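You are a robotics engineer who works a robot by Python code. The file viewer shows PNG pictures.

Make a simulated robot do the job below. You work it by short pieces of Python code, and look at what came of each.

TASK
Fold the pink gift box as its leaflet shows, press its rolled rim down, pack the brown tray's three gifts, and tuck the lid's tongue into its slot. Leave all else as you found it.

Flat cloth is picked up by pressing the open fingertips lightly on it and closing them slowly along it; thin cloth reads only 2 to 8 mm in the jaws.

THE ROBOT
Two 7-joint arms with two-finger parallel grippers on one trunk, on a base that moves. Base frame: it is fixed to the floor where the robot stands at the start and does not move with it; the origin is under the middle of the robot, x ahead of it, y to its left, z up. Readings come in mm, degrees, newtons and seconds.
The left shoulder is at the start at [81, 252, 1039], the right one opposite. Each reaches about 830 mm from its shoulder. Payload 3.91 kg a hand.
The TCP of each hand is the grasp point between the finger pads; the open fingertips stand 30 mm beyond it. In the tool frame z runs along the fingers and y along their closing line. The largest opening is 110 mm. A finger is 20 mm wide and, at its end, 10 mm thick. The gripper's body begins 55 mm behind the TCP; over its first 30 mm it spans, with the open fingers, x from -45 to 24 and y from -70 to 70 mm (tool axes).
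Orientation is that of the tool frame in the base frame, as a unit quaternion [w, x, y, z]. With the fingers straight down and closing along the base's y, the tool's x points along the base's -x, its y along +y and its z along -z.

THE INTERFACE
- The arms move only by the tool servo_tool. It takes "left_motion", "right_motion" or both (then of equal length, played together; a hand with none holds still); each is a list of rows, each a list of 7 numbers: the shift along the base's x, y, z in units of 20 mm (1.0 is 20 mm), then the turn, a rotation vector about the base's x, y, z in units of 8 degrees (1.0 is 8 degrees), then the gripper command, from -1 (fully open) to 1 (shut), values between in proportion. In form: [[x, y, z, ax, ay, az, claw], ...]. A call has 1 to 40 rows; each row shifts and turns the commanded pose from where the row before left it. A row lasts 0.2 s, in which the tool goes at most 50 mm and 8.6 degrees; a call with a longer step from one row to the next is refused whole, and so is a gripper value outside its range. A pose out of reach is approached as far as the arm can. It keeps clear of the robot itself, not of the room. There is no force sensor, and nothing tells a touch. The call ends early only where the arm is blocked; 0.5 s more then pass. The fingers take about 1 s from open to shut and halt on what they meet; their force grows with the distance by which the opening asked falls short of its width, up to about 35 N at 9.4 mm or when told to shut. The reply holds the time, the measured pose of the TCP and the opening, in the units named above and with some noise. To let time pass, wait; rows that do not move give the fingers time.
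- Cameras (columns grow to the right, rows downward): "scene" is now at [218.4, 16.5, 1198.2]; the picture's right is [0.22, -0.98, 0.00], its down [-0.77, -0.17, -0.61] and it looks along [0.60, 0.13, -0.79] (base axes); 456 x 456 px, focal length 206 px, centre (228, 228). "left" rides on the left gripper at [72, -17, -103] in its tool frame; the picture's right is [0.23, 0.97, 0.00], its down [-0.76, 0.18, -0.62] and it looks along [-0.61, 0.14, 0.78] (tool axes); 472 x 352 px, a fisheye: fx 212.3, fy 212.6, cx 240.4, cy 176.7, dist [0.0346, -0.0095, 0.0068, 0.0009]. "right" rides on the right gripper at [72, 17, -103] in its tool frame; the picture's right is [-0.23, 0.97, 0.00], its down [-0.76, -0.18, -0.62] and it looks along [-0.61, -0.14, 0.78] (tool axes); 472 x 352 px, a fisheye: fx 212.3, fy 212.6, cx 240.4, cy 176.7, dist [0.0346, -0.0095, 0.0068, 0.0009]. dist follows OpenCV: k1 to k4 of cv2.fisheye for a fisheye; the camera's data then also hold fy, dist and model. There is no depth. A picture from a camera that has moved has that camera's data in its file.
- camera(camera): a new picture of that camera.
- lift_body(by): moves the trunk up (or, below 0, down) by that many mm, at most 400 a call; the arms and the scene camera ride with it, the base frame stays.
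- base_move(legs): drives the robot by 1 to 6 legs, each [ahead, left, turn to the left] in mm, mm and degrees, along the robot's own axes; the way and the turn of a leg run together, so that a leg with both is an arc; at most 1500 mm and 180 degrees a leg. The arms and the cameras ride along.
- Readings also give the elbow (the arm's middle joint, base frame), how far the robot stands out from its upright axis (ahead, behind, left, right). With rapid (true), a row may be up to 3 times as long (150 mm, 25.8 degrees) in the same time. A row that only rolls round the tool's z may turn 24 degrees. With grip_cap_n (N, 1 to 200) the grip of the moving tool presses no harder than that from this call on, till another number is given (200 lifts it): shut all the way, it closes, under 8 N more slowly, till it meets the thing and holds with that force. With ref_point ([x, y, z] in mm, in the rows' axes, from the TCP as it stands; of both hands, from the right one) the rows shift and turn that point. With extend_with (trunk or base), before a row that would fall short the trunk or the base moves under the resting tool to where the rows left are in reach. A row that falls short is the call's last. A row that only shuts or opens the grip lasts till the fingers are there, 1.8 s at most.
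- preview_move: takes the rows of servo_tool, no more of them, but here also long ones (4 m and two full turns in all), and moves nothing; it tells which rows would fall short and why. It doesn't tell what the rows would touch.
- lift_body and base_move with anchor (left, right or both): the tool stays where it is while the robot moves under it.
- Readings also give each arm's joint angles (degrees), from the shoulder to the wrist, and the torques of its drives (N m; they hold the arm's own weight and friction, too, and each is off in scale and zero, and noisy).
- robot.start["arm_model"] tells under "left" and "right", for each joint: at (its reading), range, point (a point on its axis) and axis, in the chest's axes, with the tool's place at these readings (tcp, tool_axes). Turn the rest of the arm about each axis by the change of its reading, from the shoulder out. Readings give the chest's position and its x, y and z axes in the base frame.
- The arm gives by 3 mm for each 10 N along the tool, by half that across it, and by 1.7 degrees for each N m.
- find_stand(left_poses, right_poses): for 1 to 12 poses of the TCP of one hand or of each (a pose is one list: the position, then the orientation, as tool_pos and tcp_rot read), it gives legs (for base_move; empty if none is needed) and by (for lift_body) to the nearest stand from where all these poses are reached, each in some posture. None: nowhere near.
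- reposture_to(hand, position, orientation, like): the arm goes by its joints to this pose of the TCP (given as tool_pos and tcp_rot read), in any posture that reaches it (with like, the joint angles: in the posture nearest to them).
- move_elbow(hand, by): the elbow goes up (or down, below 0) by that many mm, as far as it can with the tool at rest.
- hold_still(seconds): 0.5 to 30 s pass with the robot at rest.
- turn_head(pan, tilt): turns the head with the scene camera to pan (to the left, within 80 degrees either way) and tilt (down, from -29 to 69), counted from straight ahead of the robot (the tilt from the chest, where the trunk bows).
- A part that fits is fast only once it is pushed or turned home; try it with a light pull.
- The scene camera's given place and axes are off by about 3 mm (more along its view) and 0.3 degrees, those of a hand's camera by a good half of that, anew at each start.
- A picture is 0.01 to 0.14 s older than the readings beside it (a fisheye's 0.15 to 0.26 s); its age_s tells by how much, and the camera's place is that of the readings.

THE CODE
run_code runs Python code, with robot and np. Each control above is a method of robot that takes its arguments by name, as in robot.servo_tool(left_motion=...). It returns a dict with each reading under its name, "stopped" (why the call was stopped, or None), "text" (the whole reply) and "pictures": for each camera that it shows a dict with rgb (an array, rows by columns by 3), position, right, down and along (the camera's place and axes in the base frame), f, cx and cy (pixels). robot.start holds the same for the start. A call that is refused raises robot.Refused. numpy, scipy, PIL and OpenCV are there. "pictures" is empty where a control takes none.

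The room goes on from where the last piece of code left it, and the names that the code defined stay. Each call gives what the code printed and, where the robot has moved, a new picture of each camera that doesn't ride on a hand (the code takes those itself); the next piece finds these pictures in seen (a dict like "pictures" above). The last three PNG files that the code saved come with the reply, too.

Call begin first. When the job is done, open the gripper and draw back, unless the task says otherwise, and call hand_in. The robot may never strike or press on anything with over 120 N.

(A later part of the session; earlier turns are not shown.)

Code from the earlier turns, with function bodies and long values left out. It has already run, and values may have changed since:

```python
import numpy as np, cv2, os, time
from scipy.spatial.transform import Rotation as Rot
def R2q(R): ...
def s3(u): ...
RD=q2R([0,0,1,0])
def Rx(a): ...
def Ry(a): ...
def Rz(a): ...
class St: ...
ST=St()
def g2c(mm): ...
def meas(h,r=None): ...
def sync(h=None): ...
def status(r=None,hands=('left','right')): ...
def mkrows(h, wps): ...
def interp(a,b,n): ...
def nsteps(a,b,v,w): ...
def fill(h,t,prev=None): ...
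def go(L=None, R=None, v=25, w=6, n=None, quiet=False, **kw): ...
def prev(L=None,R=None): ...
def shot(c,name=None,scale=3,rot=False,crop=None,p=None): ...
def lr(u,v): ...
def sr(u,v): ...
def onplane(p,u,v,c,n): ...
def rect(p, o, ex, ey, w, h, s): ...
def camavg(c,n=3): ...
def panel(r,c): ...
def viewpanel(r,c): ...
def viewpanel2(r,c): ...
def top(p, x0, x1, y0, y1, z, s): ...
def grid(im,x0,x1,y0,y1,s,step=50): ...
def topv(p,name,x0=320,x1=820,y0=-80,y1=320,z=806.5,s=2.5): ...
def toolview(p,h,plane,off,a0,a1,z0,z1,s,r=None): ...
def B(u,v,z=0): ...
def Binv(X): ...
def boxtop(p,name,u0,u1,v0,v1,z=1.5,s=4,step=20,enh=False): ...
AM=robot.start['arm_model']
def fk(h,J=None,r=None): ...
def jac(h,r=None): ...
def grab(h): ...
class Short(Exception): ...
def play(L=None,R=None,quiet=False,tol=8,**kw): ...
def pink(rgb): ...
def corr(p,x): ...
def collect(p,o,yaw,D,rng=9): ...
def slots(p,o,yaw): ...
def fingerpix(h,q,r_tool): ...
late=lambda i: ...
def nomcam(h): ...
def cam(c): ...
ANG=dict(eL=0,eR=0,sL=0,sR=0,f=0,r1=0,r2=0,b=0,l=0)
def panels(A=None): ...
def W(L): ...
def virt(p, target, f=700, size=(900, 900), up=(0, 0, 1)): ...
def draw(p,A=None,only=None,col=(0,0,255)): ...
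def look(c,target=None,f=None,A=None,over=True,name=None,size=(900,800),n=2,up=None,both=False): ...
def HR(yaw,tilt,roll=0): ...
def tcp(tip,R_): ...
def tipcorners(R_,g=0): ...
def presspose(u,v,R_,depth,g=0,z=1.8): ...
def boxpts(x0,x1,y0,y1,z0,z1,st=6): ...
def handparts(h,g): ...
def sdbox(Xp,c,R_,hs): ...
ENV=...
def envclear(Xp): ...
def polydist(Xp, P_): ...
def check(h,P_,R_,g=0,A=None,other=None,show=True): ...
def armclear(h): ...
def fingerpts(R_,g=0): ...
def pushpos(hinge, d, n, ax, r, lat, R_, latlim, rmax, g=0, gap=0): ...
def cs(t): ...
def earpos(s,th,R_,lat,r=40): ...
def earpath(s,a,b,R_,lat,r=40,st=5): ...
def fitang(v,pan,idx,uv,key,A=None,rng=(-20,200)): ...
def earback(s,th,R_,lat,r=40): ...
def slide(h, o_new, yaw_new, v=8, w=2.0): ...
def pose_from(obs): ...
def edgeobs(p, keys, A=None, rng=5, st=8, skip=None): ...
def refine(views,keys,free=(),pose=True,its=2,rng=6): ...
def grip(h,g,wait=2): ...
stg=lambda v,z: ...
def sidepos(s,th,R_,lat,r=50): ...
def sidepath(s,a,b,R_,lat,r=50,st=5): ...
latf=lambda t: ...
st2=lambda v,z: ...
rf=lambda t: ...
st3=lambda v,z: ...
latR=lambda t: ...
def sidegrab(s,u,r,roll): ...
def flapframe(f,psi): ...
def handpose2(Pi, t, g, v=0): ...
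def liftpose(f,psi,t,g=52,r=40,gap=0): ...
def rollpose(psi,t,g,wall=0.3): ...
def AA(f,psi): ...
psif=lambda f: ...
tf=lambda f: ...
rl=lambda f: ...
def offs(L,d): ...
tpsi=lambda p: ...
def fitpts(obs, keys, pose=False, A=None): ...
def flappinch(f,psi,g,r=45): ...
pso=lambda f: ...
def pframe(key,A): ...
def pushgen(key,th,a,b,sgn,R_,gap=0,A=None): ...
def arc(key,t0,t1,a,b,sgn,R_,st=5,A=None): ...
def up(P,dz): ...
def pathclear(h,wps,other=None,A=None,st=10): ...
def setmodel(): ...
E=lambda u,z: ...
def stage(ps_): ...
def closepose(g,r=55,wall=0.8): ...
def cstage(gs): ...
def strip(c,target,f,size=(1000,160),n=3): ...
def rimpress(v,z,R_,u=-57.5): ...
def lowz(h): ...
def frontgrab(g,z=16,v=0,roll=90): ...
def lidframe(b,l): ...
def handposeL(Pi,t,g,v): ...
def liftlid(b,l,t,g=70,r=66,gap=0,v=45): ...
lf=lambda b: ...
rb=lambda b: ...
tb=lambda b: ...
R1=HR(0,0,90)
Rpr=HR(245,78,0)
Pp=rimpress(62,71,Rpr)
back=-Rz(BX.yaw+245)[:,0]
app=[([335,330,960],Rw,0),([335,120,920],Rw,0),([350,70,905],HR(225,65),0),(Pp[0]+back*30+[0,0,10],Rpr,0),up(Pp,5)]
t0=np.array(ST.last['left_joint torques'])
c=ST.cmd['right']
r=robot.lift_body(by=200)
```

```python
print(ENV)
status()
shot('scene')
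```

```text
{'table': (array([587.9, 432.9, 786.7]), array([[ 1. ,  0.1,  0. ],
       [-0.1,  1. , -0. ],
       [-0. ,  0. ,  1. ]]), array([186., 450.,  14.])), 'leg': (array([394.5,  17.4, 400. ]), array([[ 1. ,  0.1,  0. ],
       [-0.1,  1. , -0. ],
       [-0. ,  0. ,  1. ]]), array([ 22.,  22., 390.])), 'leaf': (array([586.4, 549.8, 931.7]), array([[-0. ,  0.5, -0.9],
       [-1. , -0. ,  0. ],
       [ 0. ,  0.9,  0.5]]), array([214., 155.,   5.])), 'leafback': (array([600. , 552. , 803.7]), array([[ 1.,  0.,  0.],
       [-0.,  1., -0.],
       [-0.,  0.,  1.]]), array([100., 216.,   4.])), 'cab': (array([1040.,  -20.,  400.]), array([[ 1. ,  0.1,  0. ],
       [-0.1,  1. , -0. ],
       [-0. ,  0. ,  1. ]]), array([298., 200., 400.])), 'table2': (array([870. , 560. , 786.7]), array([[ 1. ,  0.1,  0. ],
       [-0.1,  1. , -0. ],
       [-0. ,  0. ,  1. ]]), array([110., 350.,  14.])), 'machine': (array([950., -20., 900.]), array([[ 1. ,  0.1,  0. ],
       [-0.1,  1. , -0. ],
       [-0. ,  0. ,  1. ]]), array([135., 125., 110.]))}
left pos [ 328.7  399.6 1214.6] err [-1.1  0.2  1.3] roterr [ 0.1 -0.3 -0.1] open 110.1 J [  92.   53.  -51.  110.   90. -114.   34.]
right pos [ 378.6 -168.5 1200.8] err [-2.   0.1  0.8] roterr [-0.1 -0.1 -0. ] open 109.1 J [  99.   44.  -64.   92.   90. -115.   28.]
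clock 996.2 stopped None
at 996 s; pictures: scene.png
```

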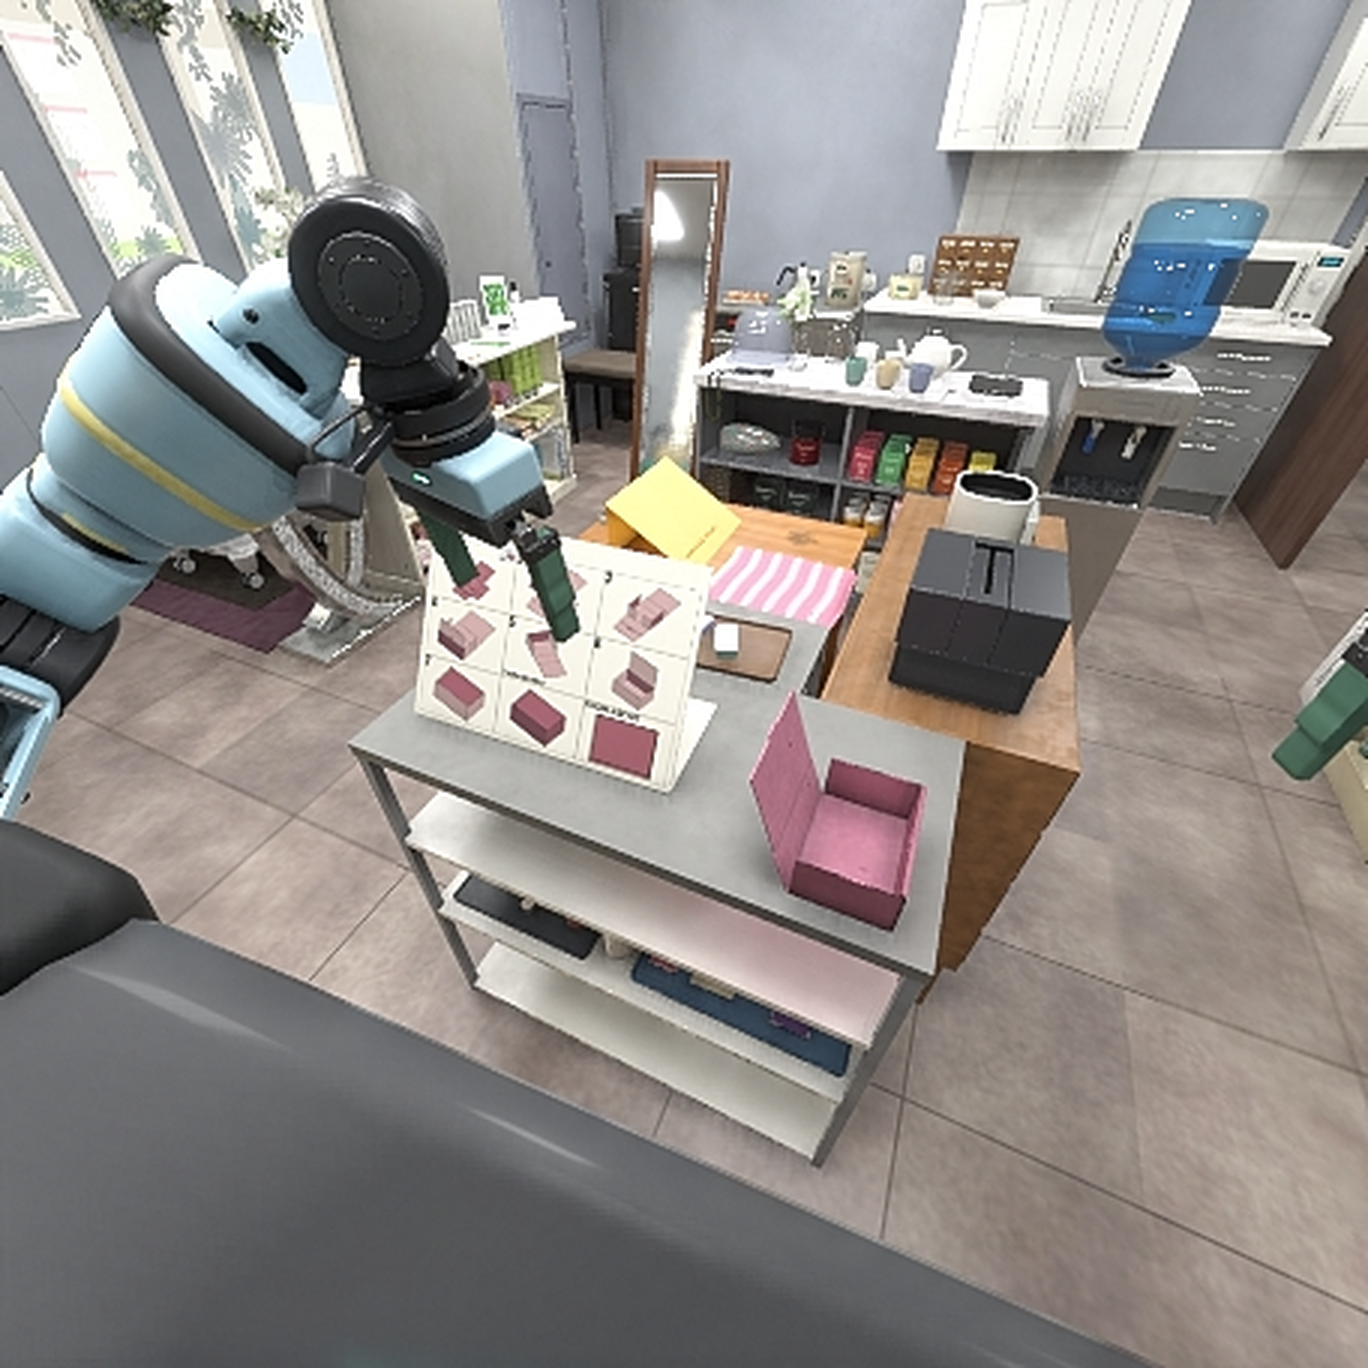

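```python
r=robot.hold_still(seconds=0.5); ST.last=r
print(r['text'])
print({k:v for k,v in r.items() if k not in('text','pictures')})
import pprint
for h in ['left','right']:
    print(h); 
    for k,v in AM[h].items(): print(k,np.round(np.array(v,float),2).tolist())
pts,axs,tc,Rt=fk('left'); print(np.round(pts)); print(np.round(axs,2))
```

```text
clock: 996.8
left_tool_pos: [328.6, 399.6, 1214.8]
left_tcp_rot: [0.086, 0.171, 0.981, -0.018]
left_opening: 110.1
left_joint angles: [91.6, 52.9, -51.1, 109.9, 90.4, -113.6, 34.5]
left_joint torques: [14.69, 1.31, 6.4, -0.41, 0.04, 0.28, 0.03]
left_elbow: [135.3, 612.9, 1237.9]
right_tool_pos: [378.6, -168.5, 1201.0]
right_tcp_rot: [0.003, -0.176, 0.984, 0.0]
right_opening: 109.1
right_joint angles: [99.1, 44.3, -64.0, 92.4, 90.3, -115.0, 27.7]
right_joint torques: [17.42, 1.92, 5.44, 1.64, 0.15, -0.07, 0.05]
right_elbow: [169.9, -353.5, 1257.6]
trunk travel left (down, up): [-504.0, 10.0]
robot x, y, heading: [-100.1, 109.4, -0.1]
stands out: [531.0, 280.0, 583.0, 544.0]
chest position: [-106.0, 109.0, 1253.9]
chest axes: [[0.9849, 0.0, -0.1732], [0.0, 1.0, 0.0], [0.1732, 0.0, 0.9849]]
head pan, tilt: [20.0, 40.1]
{'stopped': None, 'clock': 996.8, 'left_tool_pos': [328.6, 399.6, 1214.8], 'left_tcp_rot': [0.086, 0.171, 0.981, -0.018], 'left_opening': 110.1, 'left_joint angles': [91.6, 52.9, -51.1, 109.9, 90.4, -113.6, 34.5], 'left_joint torques': [14.69, 1.31, 6.4, -0.41, 0.04, 0.28, 0.03], 'left_elbow': [135.3, 612.9, 1237.9], 'right_tool_pos': [378.6, -168.5, 1201.0], 'right_tcp_rot': [0.003, -0.176, 0.984, 0.0], 'right_opening': 109.1, 'right_joint angles': [99.1, 44.3, -64.0, 92.4, 90.3, -115.0, 27.7], 'right_joint torques': [17.42, 1.92, 5.44, 1.64, 0.15, -0.07, 0.05], 'right_elbow': [169.9, -353.5, 1257.6], 'trunk travel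 left (down, up)': [-504.0, 10.0], 'robot x, y, heading': [-100.1, 109.4, -0.1], 'stands out': [531.0, 280.0, 583.0, 544.0], 'chest position': [-106.0, 109.0, 1253.9], 'chest axes': [[0.9849, 0.0, -0.1732], [0.0, 1.0, 0.0], [0.1732, 0.0, 0.9849]], 'head pan, tilt': [20.0, 40.1]}
left
at [113.31, 57.56, -56.68, 105.37, 91.16, -115.17, 46.51]
range [[-66.0, 170.0], [-23.0, 147.0], [-147.0, 147.0], [2.0, 144.0], [-164.0, 164.0], [-115.0, 115.0], [-172.0, 172.0]]
point [[20.0, 182.0, 0.0], [20.0, 252.0, 0.0], [69.2, 336.3, 21.2], [196.9, 519.4, 94.2], [242.5, 475.8, 175.3], [301.8, 338.8, 321.4], [332.2, 338.7, 275.5]]
axis [[0.0, -1.0, 0.0], [-0.4, 0.0, 0.92], [-0.49, -0.84, -0.21], [0.76, -0.29, -0.58], [-0.28, 0.66, -0.7], [-0.6, -0.69, -0.4], [-0.55, 0.0, 0.83]]
slides [0.0, 0.0, 0.0, 0.0, 0.0, 0.0, 0.0]
tcp [406.9, 338.7, 163.0]
tool_axes [[-0.83, -0.0, -0.55], [-0.0, 1.0, -0.0], [0.55, -0.0, -0.83]]
right
at [113.13, 28.56, -60.39, 96.37, 82.71, -115.16, 63.75]
range [[-66.0, 170.0], [-23.0, 147.0], [-147.0, 147.0], [2.0, 144.0], [-164.0, 164.0], [-115.0, 115.0], [-172.0, 172.0]]
point [[20.0, -182.0, 0.0], [20.0, -252.0, 0.0], [100.6, -299.7, 34.4], [294.5, -388.2, 133.4], [328.7, -320.1, 202.3], [349.1, -150.5, 322.5], [379.6, -150.5, 276.8]]
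axis [[0.0, -1.0, 0.0], [0.39, 0.0, -0.92], [0.81, -0.48, 0.34], [-0.56, -0.43, 0.71], [0.1, 0.81, 0.58], [0.75, -0.44, 0.5], [0.55, -0.0, -0.83]]
slides [0.0, 0.0, 0.0, 0.0, 0.0, 0.0, 0.0]
tcp [454.5, -150.6, 164.4]
tool_axes [[-0.83, 0.0, -0.55], [0.0, 1.0, -0.0], [0.55, -0.0, -0.83]]
[[ -86.  291. 1250.]
 [ -86.  361. 1250.]
 [ -27.  441. 1242.]
 [ 134.  612. 1237.]
 [ 203.  560. 1292.]
 [ 299.  411. 1403.]
 [ 308.  407. 1348.]]
[[ 0.  -1.   0. ]
 [ 0.1  0.   1. ]
 [-0.6 -0.8  0.1]
 [ 0.4 -0.4 -0.8]
 [-0.5  0.7 -0.5]
 [-0.8 -0.6 -0.1]
 [-0.2  0.1  1. ]]
at 997 s; pictures: scene
```

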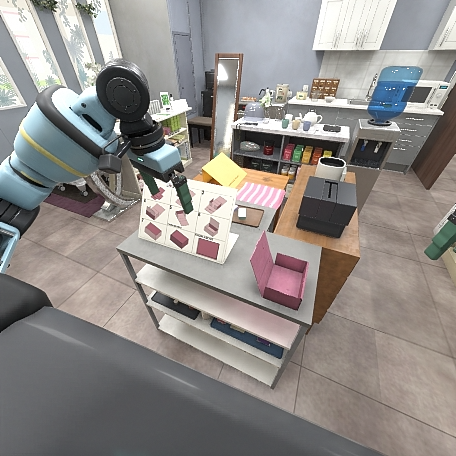

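```python
print(robot.start['text'][-900:])
P,R_,g=ST.cmd['right']
print(np.round(R_,2))
for s in (1,-1):
    prev(R=[(P,Rz(s*70)@R_,110),(P,Rz(s*140)@R_,110)])
```

```text
clock: 0.0
left_tool_pos: [493.3, 338.9, 960.9]
left_tcp_rot: [0.0, 0.0, 1.0, 0.0]
left_opening: 109.9
left_joint angles: [113.3, 57.6, -56.7, 105.4, 91.2, -115.2, 46.5]
left_joint torques: [14.39, 1.66, 6.84, 0.04, 0.07, 0.13, -0.01]
left_elbow: [278.7, 520.4, 1020.0]
right_tool_pos: [533.6, -150.4, 934.6]
right_tcp_rot: [0.001, 0.0, 1.0, -0.001]
right_opening: 110.2
right_joint angles: [113.1, 28.6, -60.4, 96.4, 82.7, -115.2, 63.8]
right_joint torques: [18.12, 1.95, 5.25, 2.68, 0.15, -0.06, 0.02]
right_elbow: [381.6, -387.1, 998.8]
trunk travel left (down, up): [-300.0, 214.0]
robot x, y, heading: [1.1, -0.6, 0.2]
stands out: [583.0, 316.0, 598.0, 465.0]
chest position: [65.7, 1.3, 1049.7]
chest axes: [[0.8328, 0.0, -0.5536], [0.0, 1.0, 0.0], [0.5536, 0.0, 0.8328]]
head pan, tilt: [12.7, 52.1]
[[-0.9 -0.3  0. ]
 [-0.3  0.9  0. ]
 [-0.   0.  -1. ]]
every row is in reach
every row is in reach
at 997 s; pictures: scene
```

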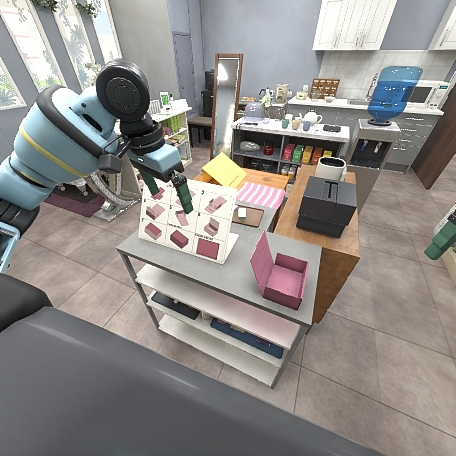

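```python
R0r=ST.cmd['right'][1].copy(); P0r=ST.cmd['right'][0].copy()
go(R=[(P0r,Rz(65)@R0r,110),(P0r,Rz(130)@R0r,110)],w=8)
p=cam('right'); pL=p
shot('right',p=p,rot=True)
print(p['position'],p['along'])
topv(p,'feet',x0=-600,x1=500,y0=-450,y1=650,z=30,s=0.9)
```

```text
right pos [ 378.5 -168.3 1201.1] err [-2.1  0.3  1.1] roterr [ 0.1 -0.1 -0.2] open 109.1 J [ 112.   47.  -84.   92.   99. -105. -103.]
clock 1000.8 stopped None
[ 433.5 -220.9 1302.5] [-0.5  0.4 -0.8]
at 1001 s; pictures: scene, right.png, feet.png
```

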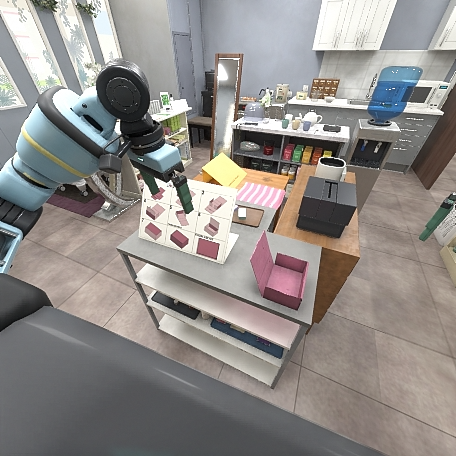

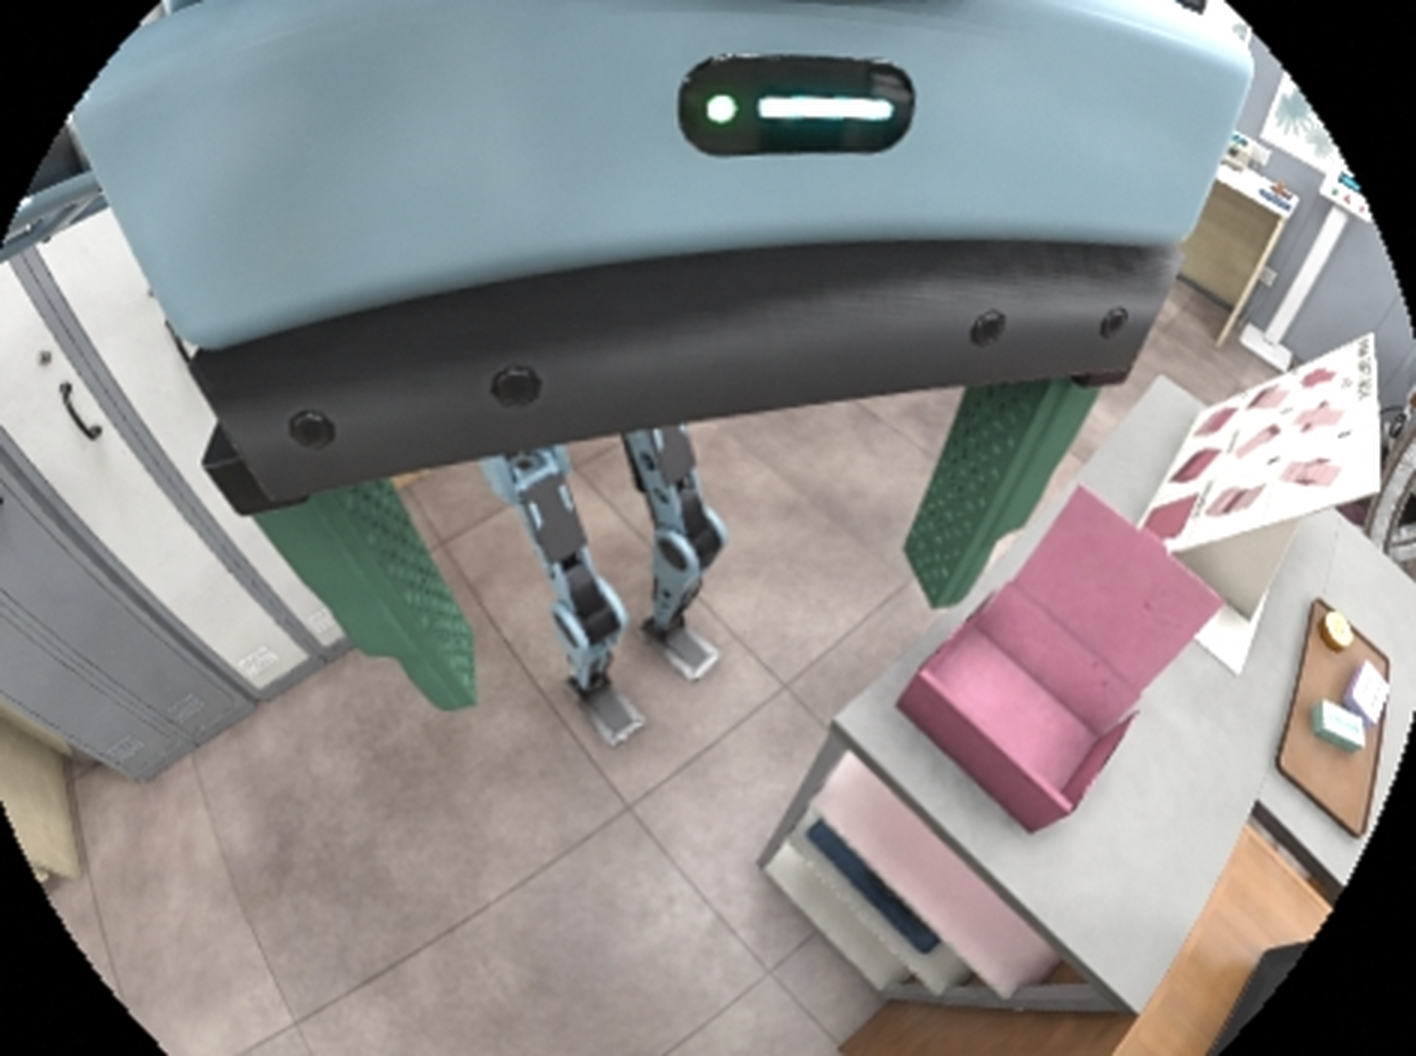

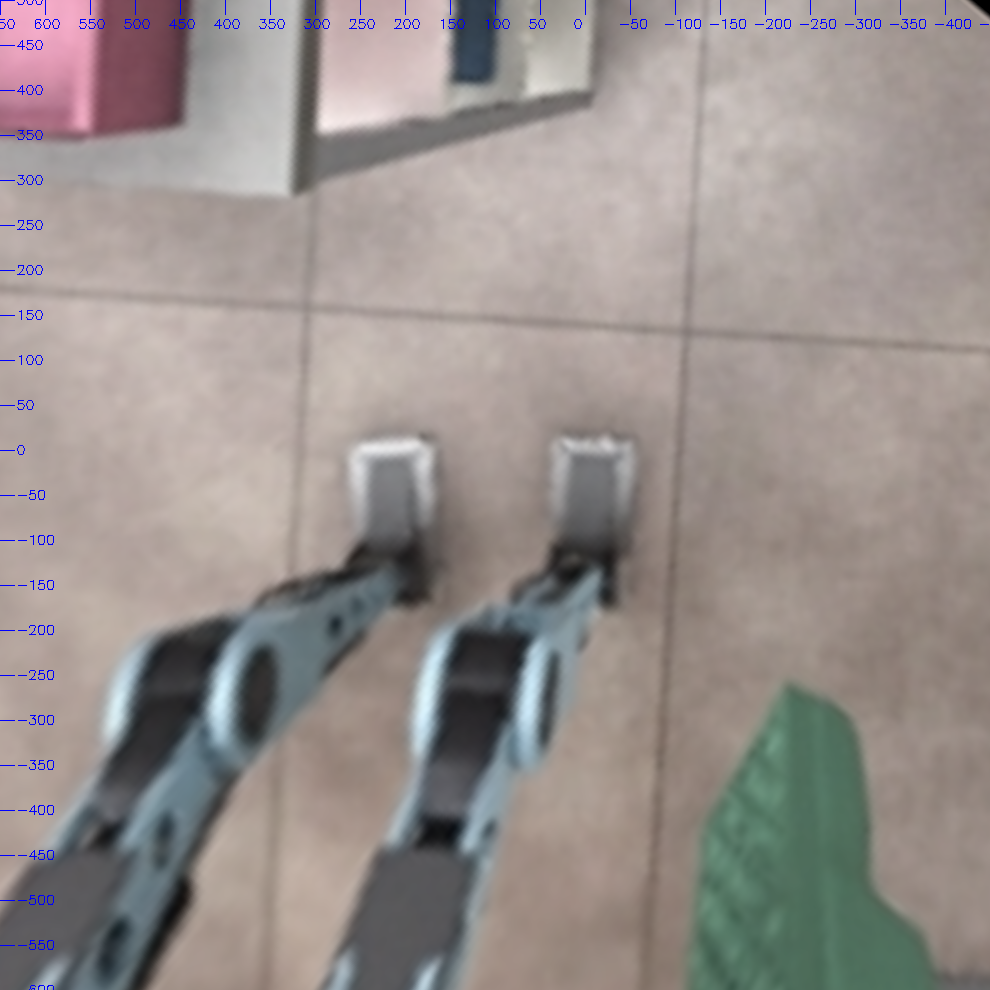

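```python
topv(pL,'floor',x0=-1500,x1=800,y0=-1300,y1=1400,z=0,s=0.42)
```

```text
at 1001 s; pictures: floor.png
```

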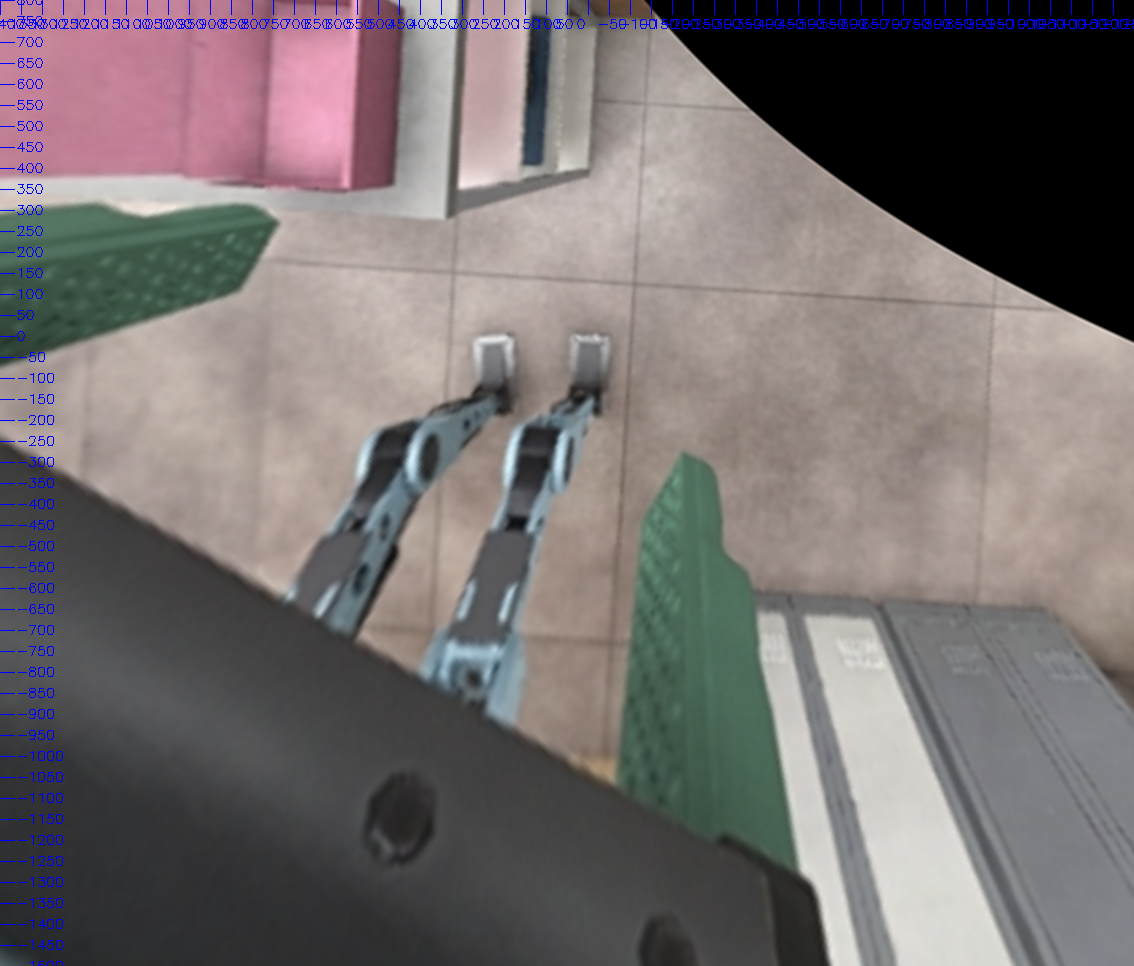

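```python
from scipy.optimize import least_squares
def chestfor(bx,by,hd,off=(-6,0,1254),pitch=10):
    Rb=Rz(hd); C=Rb@Ry(pitch); c=np.array([bx,by,0])+Rb@np.array(off,float)
    return {'chest axes':C.T.tolist(),'chest position':c.tolist()}
def armballs(pts):
    a=pts[4]; w=pts[5]; d=(a-w)/np.linalg.norm(a-w)
    C=[w+d*t for t in(0,90,130,170,220)]+[pts[3]]; rad=[62,82,80,65,55,70]
    s=pts[1]; e=pts[3]
    for t in(0,.25,.5,.75): C.append(s+(e-s)*t); rad.append(75)
    return np.array(C),np.array(rad)
def aclear(pts,keys=None):
    C,rad=armballs(pts)
    ds={k:(sdbox(C,*v)-rad).min() for k,v in ENV.items() if keys is None or k in keys}; k=min(ds,key=ds.get); return round(float(ds[k])),k
def ik(h,P_,R_,r,J0,wE=0.0):
    lo,hi=np.array(AM[h]['range'],float).T
    def f(J):
        pts,axs,tc,Rt=fk(h,J,r)
        return np.r_[tc-P_,300*Rot.from_matrix(Rt@R_.T).as_rotvec(),0.002*(J-J0),wE*(1700-pts[3][2])]
    s=least_squares(f,np.clip(J0,lo+1,hi-1),bounds=(lo,hi))
    pts,axs,tc,Rt=fk(h,s.x,r); return s.x,np.linalg.norm(tc-P_),pts
G={'green':np.array([830,358,838.]),'purple':np.array([862,438,838.]),'yellow':np.array([808,502,838.]),'box':np.array([489,97,840.])}
J0=np.array(ST.last['left_joint angles'])
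for bx,by,hd in [(120,330,-50),(130,330,-60),(130,330,-75),(140,300,-75),(140,400,-75),(150,330,-90),(150,420,-90)]:
    r=chestfor(bx,by,hd); print('stand',bx,by,hd)
    for k,Pg in G.items():
        R_=RD if k!='box' else Rz(86)@RD
        J,e,pts=ik('left',Pg,R_,r,J0,wE=0.002)
        print('   ',k,np.round(J),round(e,1),'elbow',np.round(pts[3]),aclear(pts),'dist',round(np.linalg.norm(pts[5]-pts[1])))
```

```text
stand 120 330 -50
    green [ 104.   56. -147.   67.  121.  -44.   46.] 0.0 elbow [ 655.  500. 1239.] (39, 'leaf') dist 568
    purple [ 102.   62. -147.   59.  127.  -45.   31.] 0.0 elbow [ 651.  536. 1231.] (49, 'leaf') dist 586
    yellow [ 110.   79. -147.   78.  105.  -45.   42.] 0.0 elbow [ 622.  628. 1240.] (10, 'leaf') dist 535
    box [  33.   11.  -33.   96.   23. -109.  172.] 0.0 elbow [457. 395. 957.] (45, 'leaf') dist 474
stand 130 330 -60
    green [ 110.   77. -147.   79.  104.  -45.   55.] 0.0 elbow [ 680.  523. 1242.] (48, 'leaf') dist 531
    purple [ 110.   84. -147.   72.  110.  -46.   39.] 0.0 elbow [ 668.  561. 1234.] (55, 'leaf') dist 554
    yellow [-30. 108. -34.  86. 140. -23.  23.] 0.0 elbow [ 671.  539. 1302.] (37, 'leaf') dist 508
    box [  23.   13.  -21.  106.   18. -113.  172.] 0.0 elbow [459. 390. 938.] (32, 'leaf') dist 433
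stand 130 330 -75
    green [-15. 105. -49.  87. 138. -23.  35.] 0.0 elbow [ 705.  422. 1303.] (66, 'leaf') dist 505
    purple [ 16. 101. -82.  78. 148. -28.  16.] 0.0 elbow [ 698.  468. 1288.] (80, 'leaf') dist 537
    yellow [  39.  107. -109.   89.  148.  -19.   10.] 0.0 elbow [ 681.  508. 1309.] (40, 'leaf') dist 500
    box [ 108.   46. -147.  119.   66.  -44. -119.] 0.0 elbow [ 662.  207. 1261.] (141, 'leaf') dist 377
stand 140 300 -75
    green [ -1. 105. -64.  90. 136. -21.  34.] 0.0 elbow [ 710.  414. 1307.] (68, 'leaf') dist 496
    purple [ 26. 103. -94.  79. 151. -26.  10.] 0.0 elbow [ 703.  452. 1292.] (83, 'leaf') dist 531
    yellow [  48.  109. -119.   89.  149.  -19.    5.] 0.0 elbow [ 682.  497. 1310.] (40, 'leaf') dist 499
    box [ 107.   49. -147.  124.   59.  -46. -113.] 0.0 elbow [ 680.  191. 1253.] (140, 'leaf') dist 352
stand 140 400 -75
    green [-40. 113. -26.  87. 145. -21.  39.] 0.0 elbow [ 716.  429. 1306.] (69, 'leaf') dist 505
    purple [-13. 103. -50.  81. 141. -27.  30.] 0.0 elbow [ 715.  500. 1292.] (86, 'leaf') dist 525
    yellow [ 16. 106. -84.  95. 135. -17.  31.] 0.0 elbow [ 703.  540. 1316.] (47, 'leaf') dist 479
    box [ 110.   35. -147.  107.   81.  -39. -127.] 0.0 elbow [ 631.  224. 1273.] (143, 'leaf') dist 430
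stand 150 330 -90
    green [  47.  111. -120.   93.  146.  -16.   22.] 0.0 elbow [ 722.  385. 1316.] (72, 'leaf') dist 484
    purple [  67.  115. -140.   81.  157.  -24.    2.] 0.0 elbow [ 712.  431. 1298.] (86, 'leaf') dist 525
    yellow [  47.  107. -147.   89.   50.   24.  117.] 0.0 elbow [ 724.  387. 1302.] (53, 'leaf') dist 499
    box [ 105.   68. -147.  131.   51.  -51. -108.] 0.0 elbow [ 705.  175. 1237.] (137, 'leaf') dist 323
stand 150 420 -90
    green [ 19. 106. -88.  93. 140. -17.  40.] 0.0 elbow [ 730.  416. 1314.] (74, 'leaf') dist 485
    purple [  46.  108. -118.   85.  155.  -21.   16.] 0.0 elbow [ 727.  462. 1305.] (91, 'leaf') dist 512
    yellow [  25.  108. -117.   96.   42.   15.  131.] 0.0 elbow [ 727.  439. 1319.] (55, 'leaf') dist 473
    box [ 109.   56. -147.  116.   69.  -44. -117.] 0.0 elbow [ 668.  204. 1258.] (135, 'leaf') dist 390
at 1001 s; pictures: none, as the robot has not moved
```

```python
go(R=[(P0r,Rz(65)@R0r,110),(P0r,R0r,110)],w=8,quiet=True)
def basexy():
    return np.array(ST.last['robot x, y, heading'],float)
def legto(x,y):
    b=basexy(); d=Rz(-b[2])@np.array([x-b[0],y-b[1],0]); return [float(d[0]),float(d[1]),0]
r=robot.base_move(legs=[[100,150,0],[0,0,-75]]); ST.last=r; sync(); print(r['stopped'],r['text'])
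r=robot.turn_head(pan=70,tilt=42); ST.last=r; sync()
shot('scene')
```

```text
None clock: 1009.9
left_tool_pos: [392.5, -79.5, 1214.7]
left_tcp_rot: [0.058, 0.732, 0.676, -0.066]
left_opening: 110.1
left_joint angles: [90.6, 52.4, -49.6, 109.9, 89.8, -114.6, 34.5]
left_joint torques: [14.37, 1.35, 6.38, -0.15, 0.03, 0.33, 0.02]
left_elbow: [543.6, 163.0, 1232.6]
right_tool_pos: [-142.3, -276.4, 1201.2]
right_tcp_rot: [0.002, 0.458, 0.889, -0.004]
right_opening: 109.1
right_joint angles: [117.2, 47.1, -90.4, 92.5, 102.0, -101.5, 26.1]
right_joint torques: [16.85, -0.43, 5.77, 0.11, 0.15, -0.13, 0.05]
right_elbow: [-392.5, -107.7, 1324.3]
trunk travel left (down, up): [-503.0, 12.0]
robot x, y, heading: [3.7, 256.7, -74.8]
stands out: [531.0, 280.0, 581.0, 544.0]
chest position: [-0.4, 265.1, 1253.8]
chest axes: [[0.2565, -0.9508, -0.1736], [0.9655, 0.2605, 0.0002], [0.045, -0.1677, 0.9848]]
head pan, tilt: [20.0, 40.1]
at 1011 s; pictures: scene, scene.png
```

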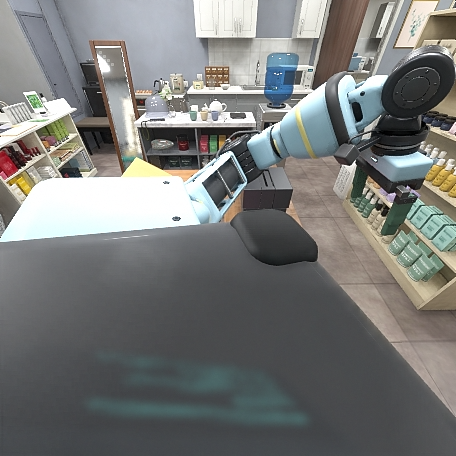

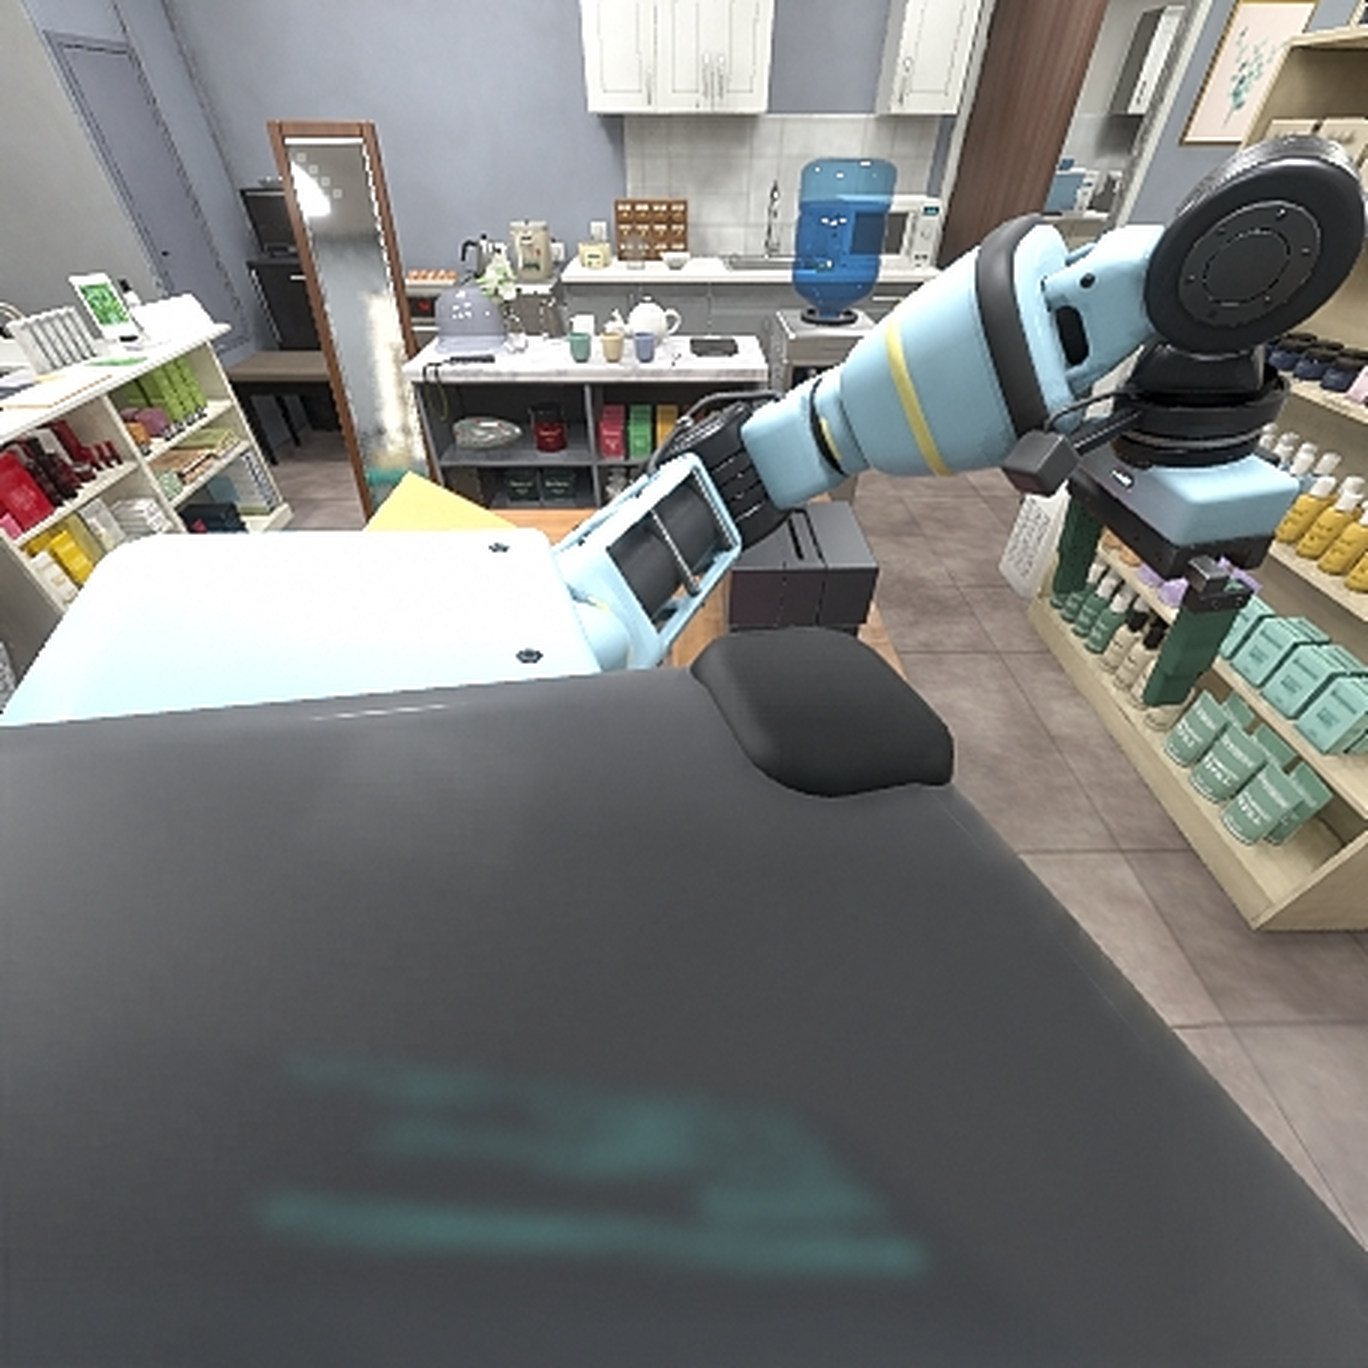

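```python
P,R_,g=ST.cmd['left']
print(np.round(R_,2))
def RZ(yaw): return Rz(yaw)@RD
w=[(np.array([400,-130,1180]),RZ(-140),110),(np.array([380,-180,1130]),RZ(-200),110)]
prev(L=w)
w2=[(np.array([400,-130,1180]),RZ(-10),110),(np.array([380,-180,1130]),RZ(60),110),(np.array([380,-180,1130]),RZ(100),110)]
prev(L=w2)
```

```text
[[ 0.1  1.  -0. ]
 [ 1.  -0.1 -0.2]
 [-0.2 -0.  -1. ]]
every row is in reach
left hand would fall short: row 3 (row 3: joint 3, 7 at its end (1 is at the shoulder); short by 1.0 mm and 32.0 degrees; another posture of the arm reaches the last pose; with extend_with the robot looks for a place from which the rows are in reach)
at 1011 s; pictures: scene
```

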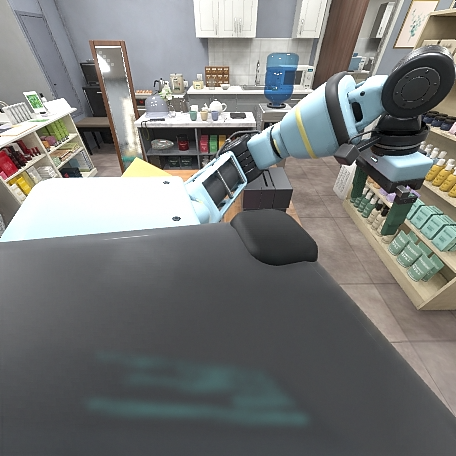

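```python
def RT(yaw,tilt=0,roll=0): return Rz(yaw)@Ry(-tilt)@Rx(roll)@RD
print(np.round(RT(0,30),2))
w=[(np.array([400,-130,1180]),RZ(-140),110),(np.array([360,-170,1100]),RT(-225,28),110)]
r=prev(L=w)
if 'every row' in r['text']:
    go(L=w,w=8)
    p=cam('left'); pS=p; shot('left',p=p,rot=True)
    print(aclear(fk('left')[0]))
```

```text
[[-0.9  0.   0.5]
 [ 0.   1.   0. ]
 [-0.5  0.  -0.9]]
every row is in reach
left pos [ 360.5 -170.1 1100.1] err [ 0.5 -0.1  0.1] roterr [-0.1 -0.  -0.1] open 110.1 J [  97.   33.  -81.   65.  110. -108. -114.]
clock 1015.5 stopped None
(278, 'leaf')
at 1015 s; pictures: scene, left.png
```

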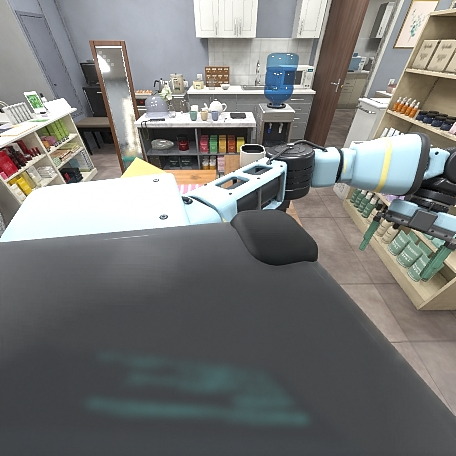

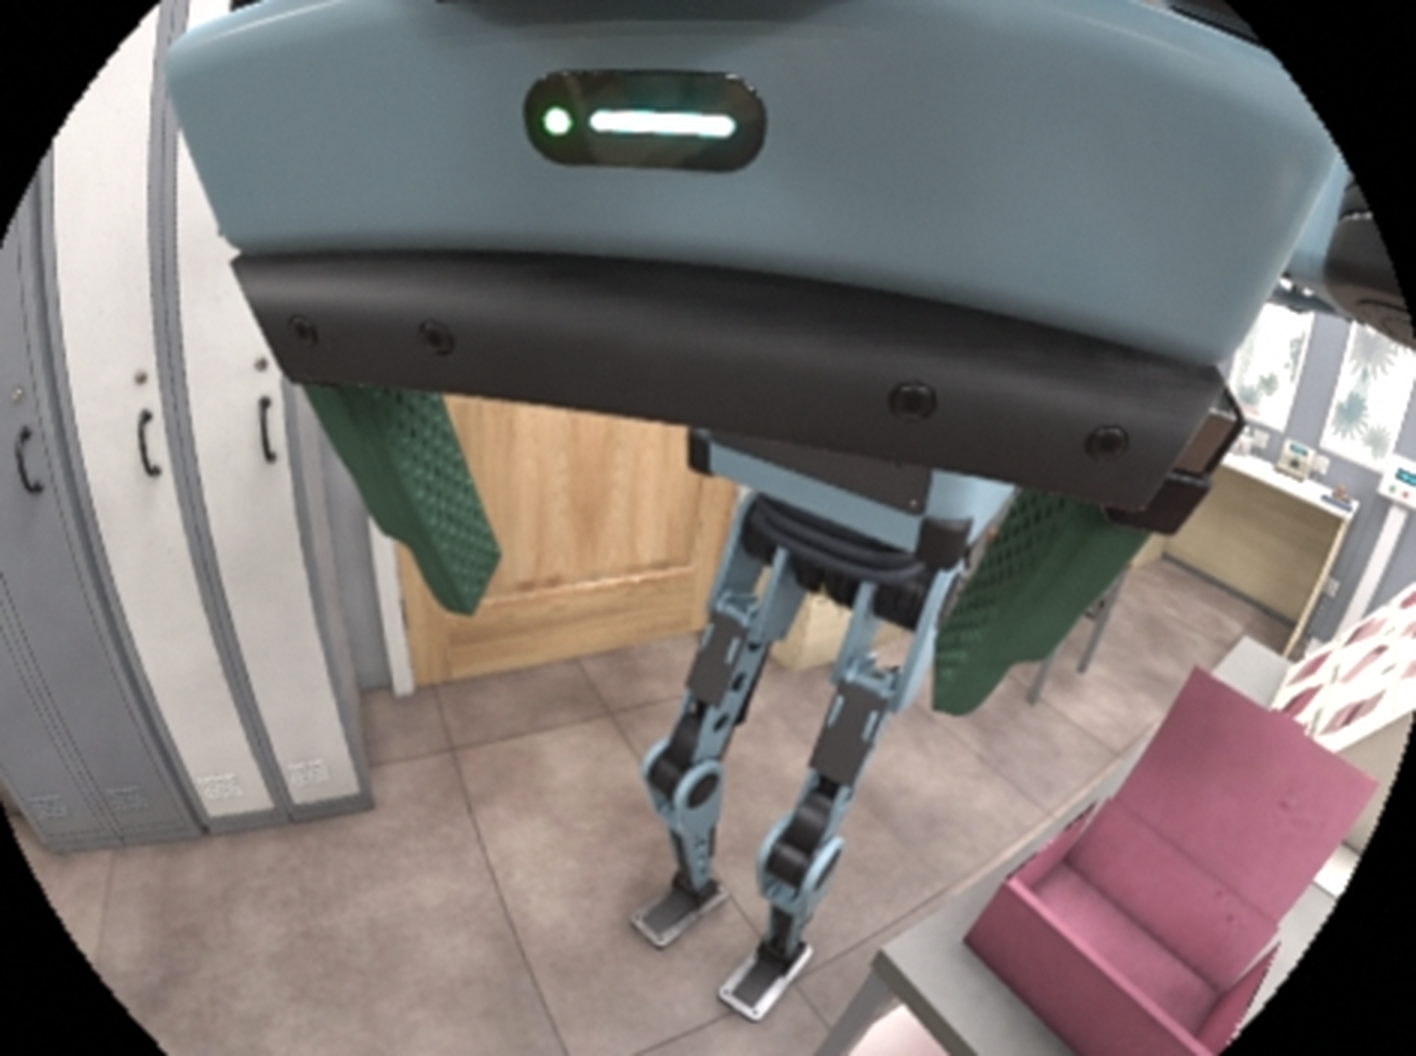

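```python
go(L=[(np.array([400,-130,1180]),RZ(-140),110),(np.array([480,-60,1200]),RZ(-70),110)],w=8)
r=robot.base_move(legs=[legto(135,340)]); ST.last=r; sync(); print(r['stopped'],r['text'])
print(aclear(fk('left')[0]))
w=[(np.array([720,150,1180]),RZ(-40),110),(np.array([790,330,1120]),RZ(0),110)]
prev(L=w)
```

```text
left pos [ 480.9  -59.8 1200. ] err [0.9 0.2 0. ] roterr [-0.2 -0.   0.4] open 110.1 J [ 118.   63.  -89.   99.  101. -105.   43.]
clock 1020.1 stopped None
None clock: 1022.1
left_tool_pos: [608.6, 21.9, 1201.1]
left_tcp_rot: [0.001, 0.571, 0.821, 0.0]
left_opening: 110.1
left_joint angles: [117.6, 63.3, -88.5, 99.5, 100.7, -105.4, 42.8]
left_joint torques: [14.33, -2.89, 7.02, -1.4, 0.08, 0.05, 0.05]
left_elbow: [695.1, 306.5, 1301.1]
right_tool_pos: [-13.0, -196.0, 1200.4]
right_tcp_rot: [0.001, 0.458, 0.889, -0.003]
right_opening: 109.1
right_joint angles: [117.3, 47.1, -90.3, 92.5, 102.0, -101.6, 26.2]
right_joint torques: [16.46, -0.21, 6.31, 0.02, 0.18, -0.09, 0.02]
right_elbow: [-263.5, -26.5, 1325.0]
trunk travel left (down, up): [-502.0, 12.0]
robot x, y, heading: [134.2, 342.5, -75.0]
stands out: [531.0, 280.0, 603.0, 544.0]
chest position: [129.9, 346.7, 1253.2]
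chest axes: [[0.2561, -0.9505, -0.1761], [0.9656, 0.26, 0.0008], [0.0451, -0.1702, 0.9844]]
head pan, tilt: [70.0, 41.9]
(150, 'leaf')
every row is in reach
at 1022 s; pictures: scene
```

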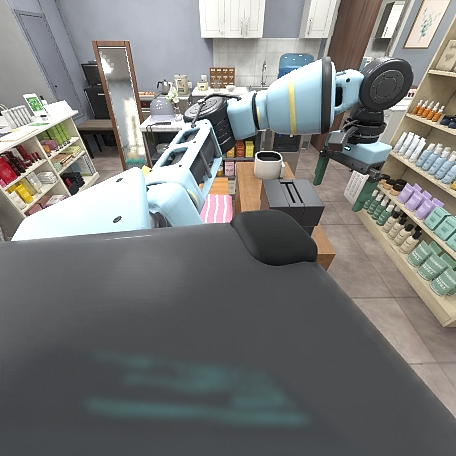

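```python
def stepgo(t,st=50,w=20,minc=35,v=25,h='left',verbose=True,**kw):
    a=tuple(ST.cmd[h]); b=fill(h,t,a); n=nsteps(a,b,st,w)
    for P_,R_,g in interp(a,b,n):
        go(**{'L' if h=='left' else 'R':(P_,R_,g)},quiet=True,v=v,w=7,**kw)
        pts=fk(h)[0]; c=aclear(pts)
        if verbose: print(np.round(meas(h)[0]),'elbow',np.round(pts[3]),c,np.round(ST.last[h+'_joint angles']))
        if c[0]<minc: print('LOW CLEARANCE'); raise Short()
stepgo((np.array([720,150,1180]),RZ(-40),110),st=80)
stepgo((np.array([790,330,1120]),RZ(0),110),st=60)
p=camavg('left',2); shot('left',p=p,rot=True)
```

```text
[ 647.   64. 1193.] elbow [ 708.  352. 1290.] (138, 'leaf') [ 117.   72.  -88.  103.  100. -107.   48.]
[ 684.  106. 1187.] elbow [ 712.  398. 1277.] (128, 'leaf') [ 117.   80.  -87.  105.   98. -108.   51.]
[ 723.  150. 1180.] elbow [ 709.  440. 1264.] (120, 'leaf') [ 116.   88.  -86.  105.   96. -109.   53.]
[ 740.  196. 1166.] elbow [ 701.  483. 1252.] (112, 'leaf') [ 115.   96.  -85.  108.   95. -109.   58.]
[ 758.  240. 1152.] elbow [ 687.  521. 1237.] (101, 'leaf') [ 115.  103.  -84.  110.   94. -109.   62.]
[ 774.  285. 1135.] elbow [ 666.  562. 1242.] (104, 'leaf') [ 108.  111.  -82.  110.   93. -105.   64.]
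[ 790.  328. 1120.] elbow [ 645.  594. 1250.] (112, 'leaf') [ 102.  117.  -80.  109.   93. -101.   67.]
at 1031 s; pictures: scene, left.png
```

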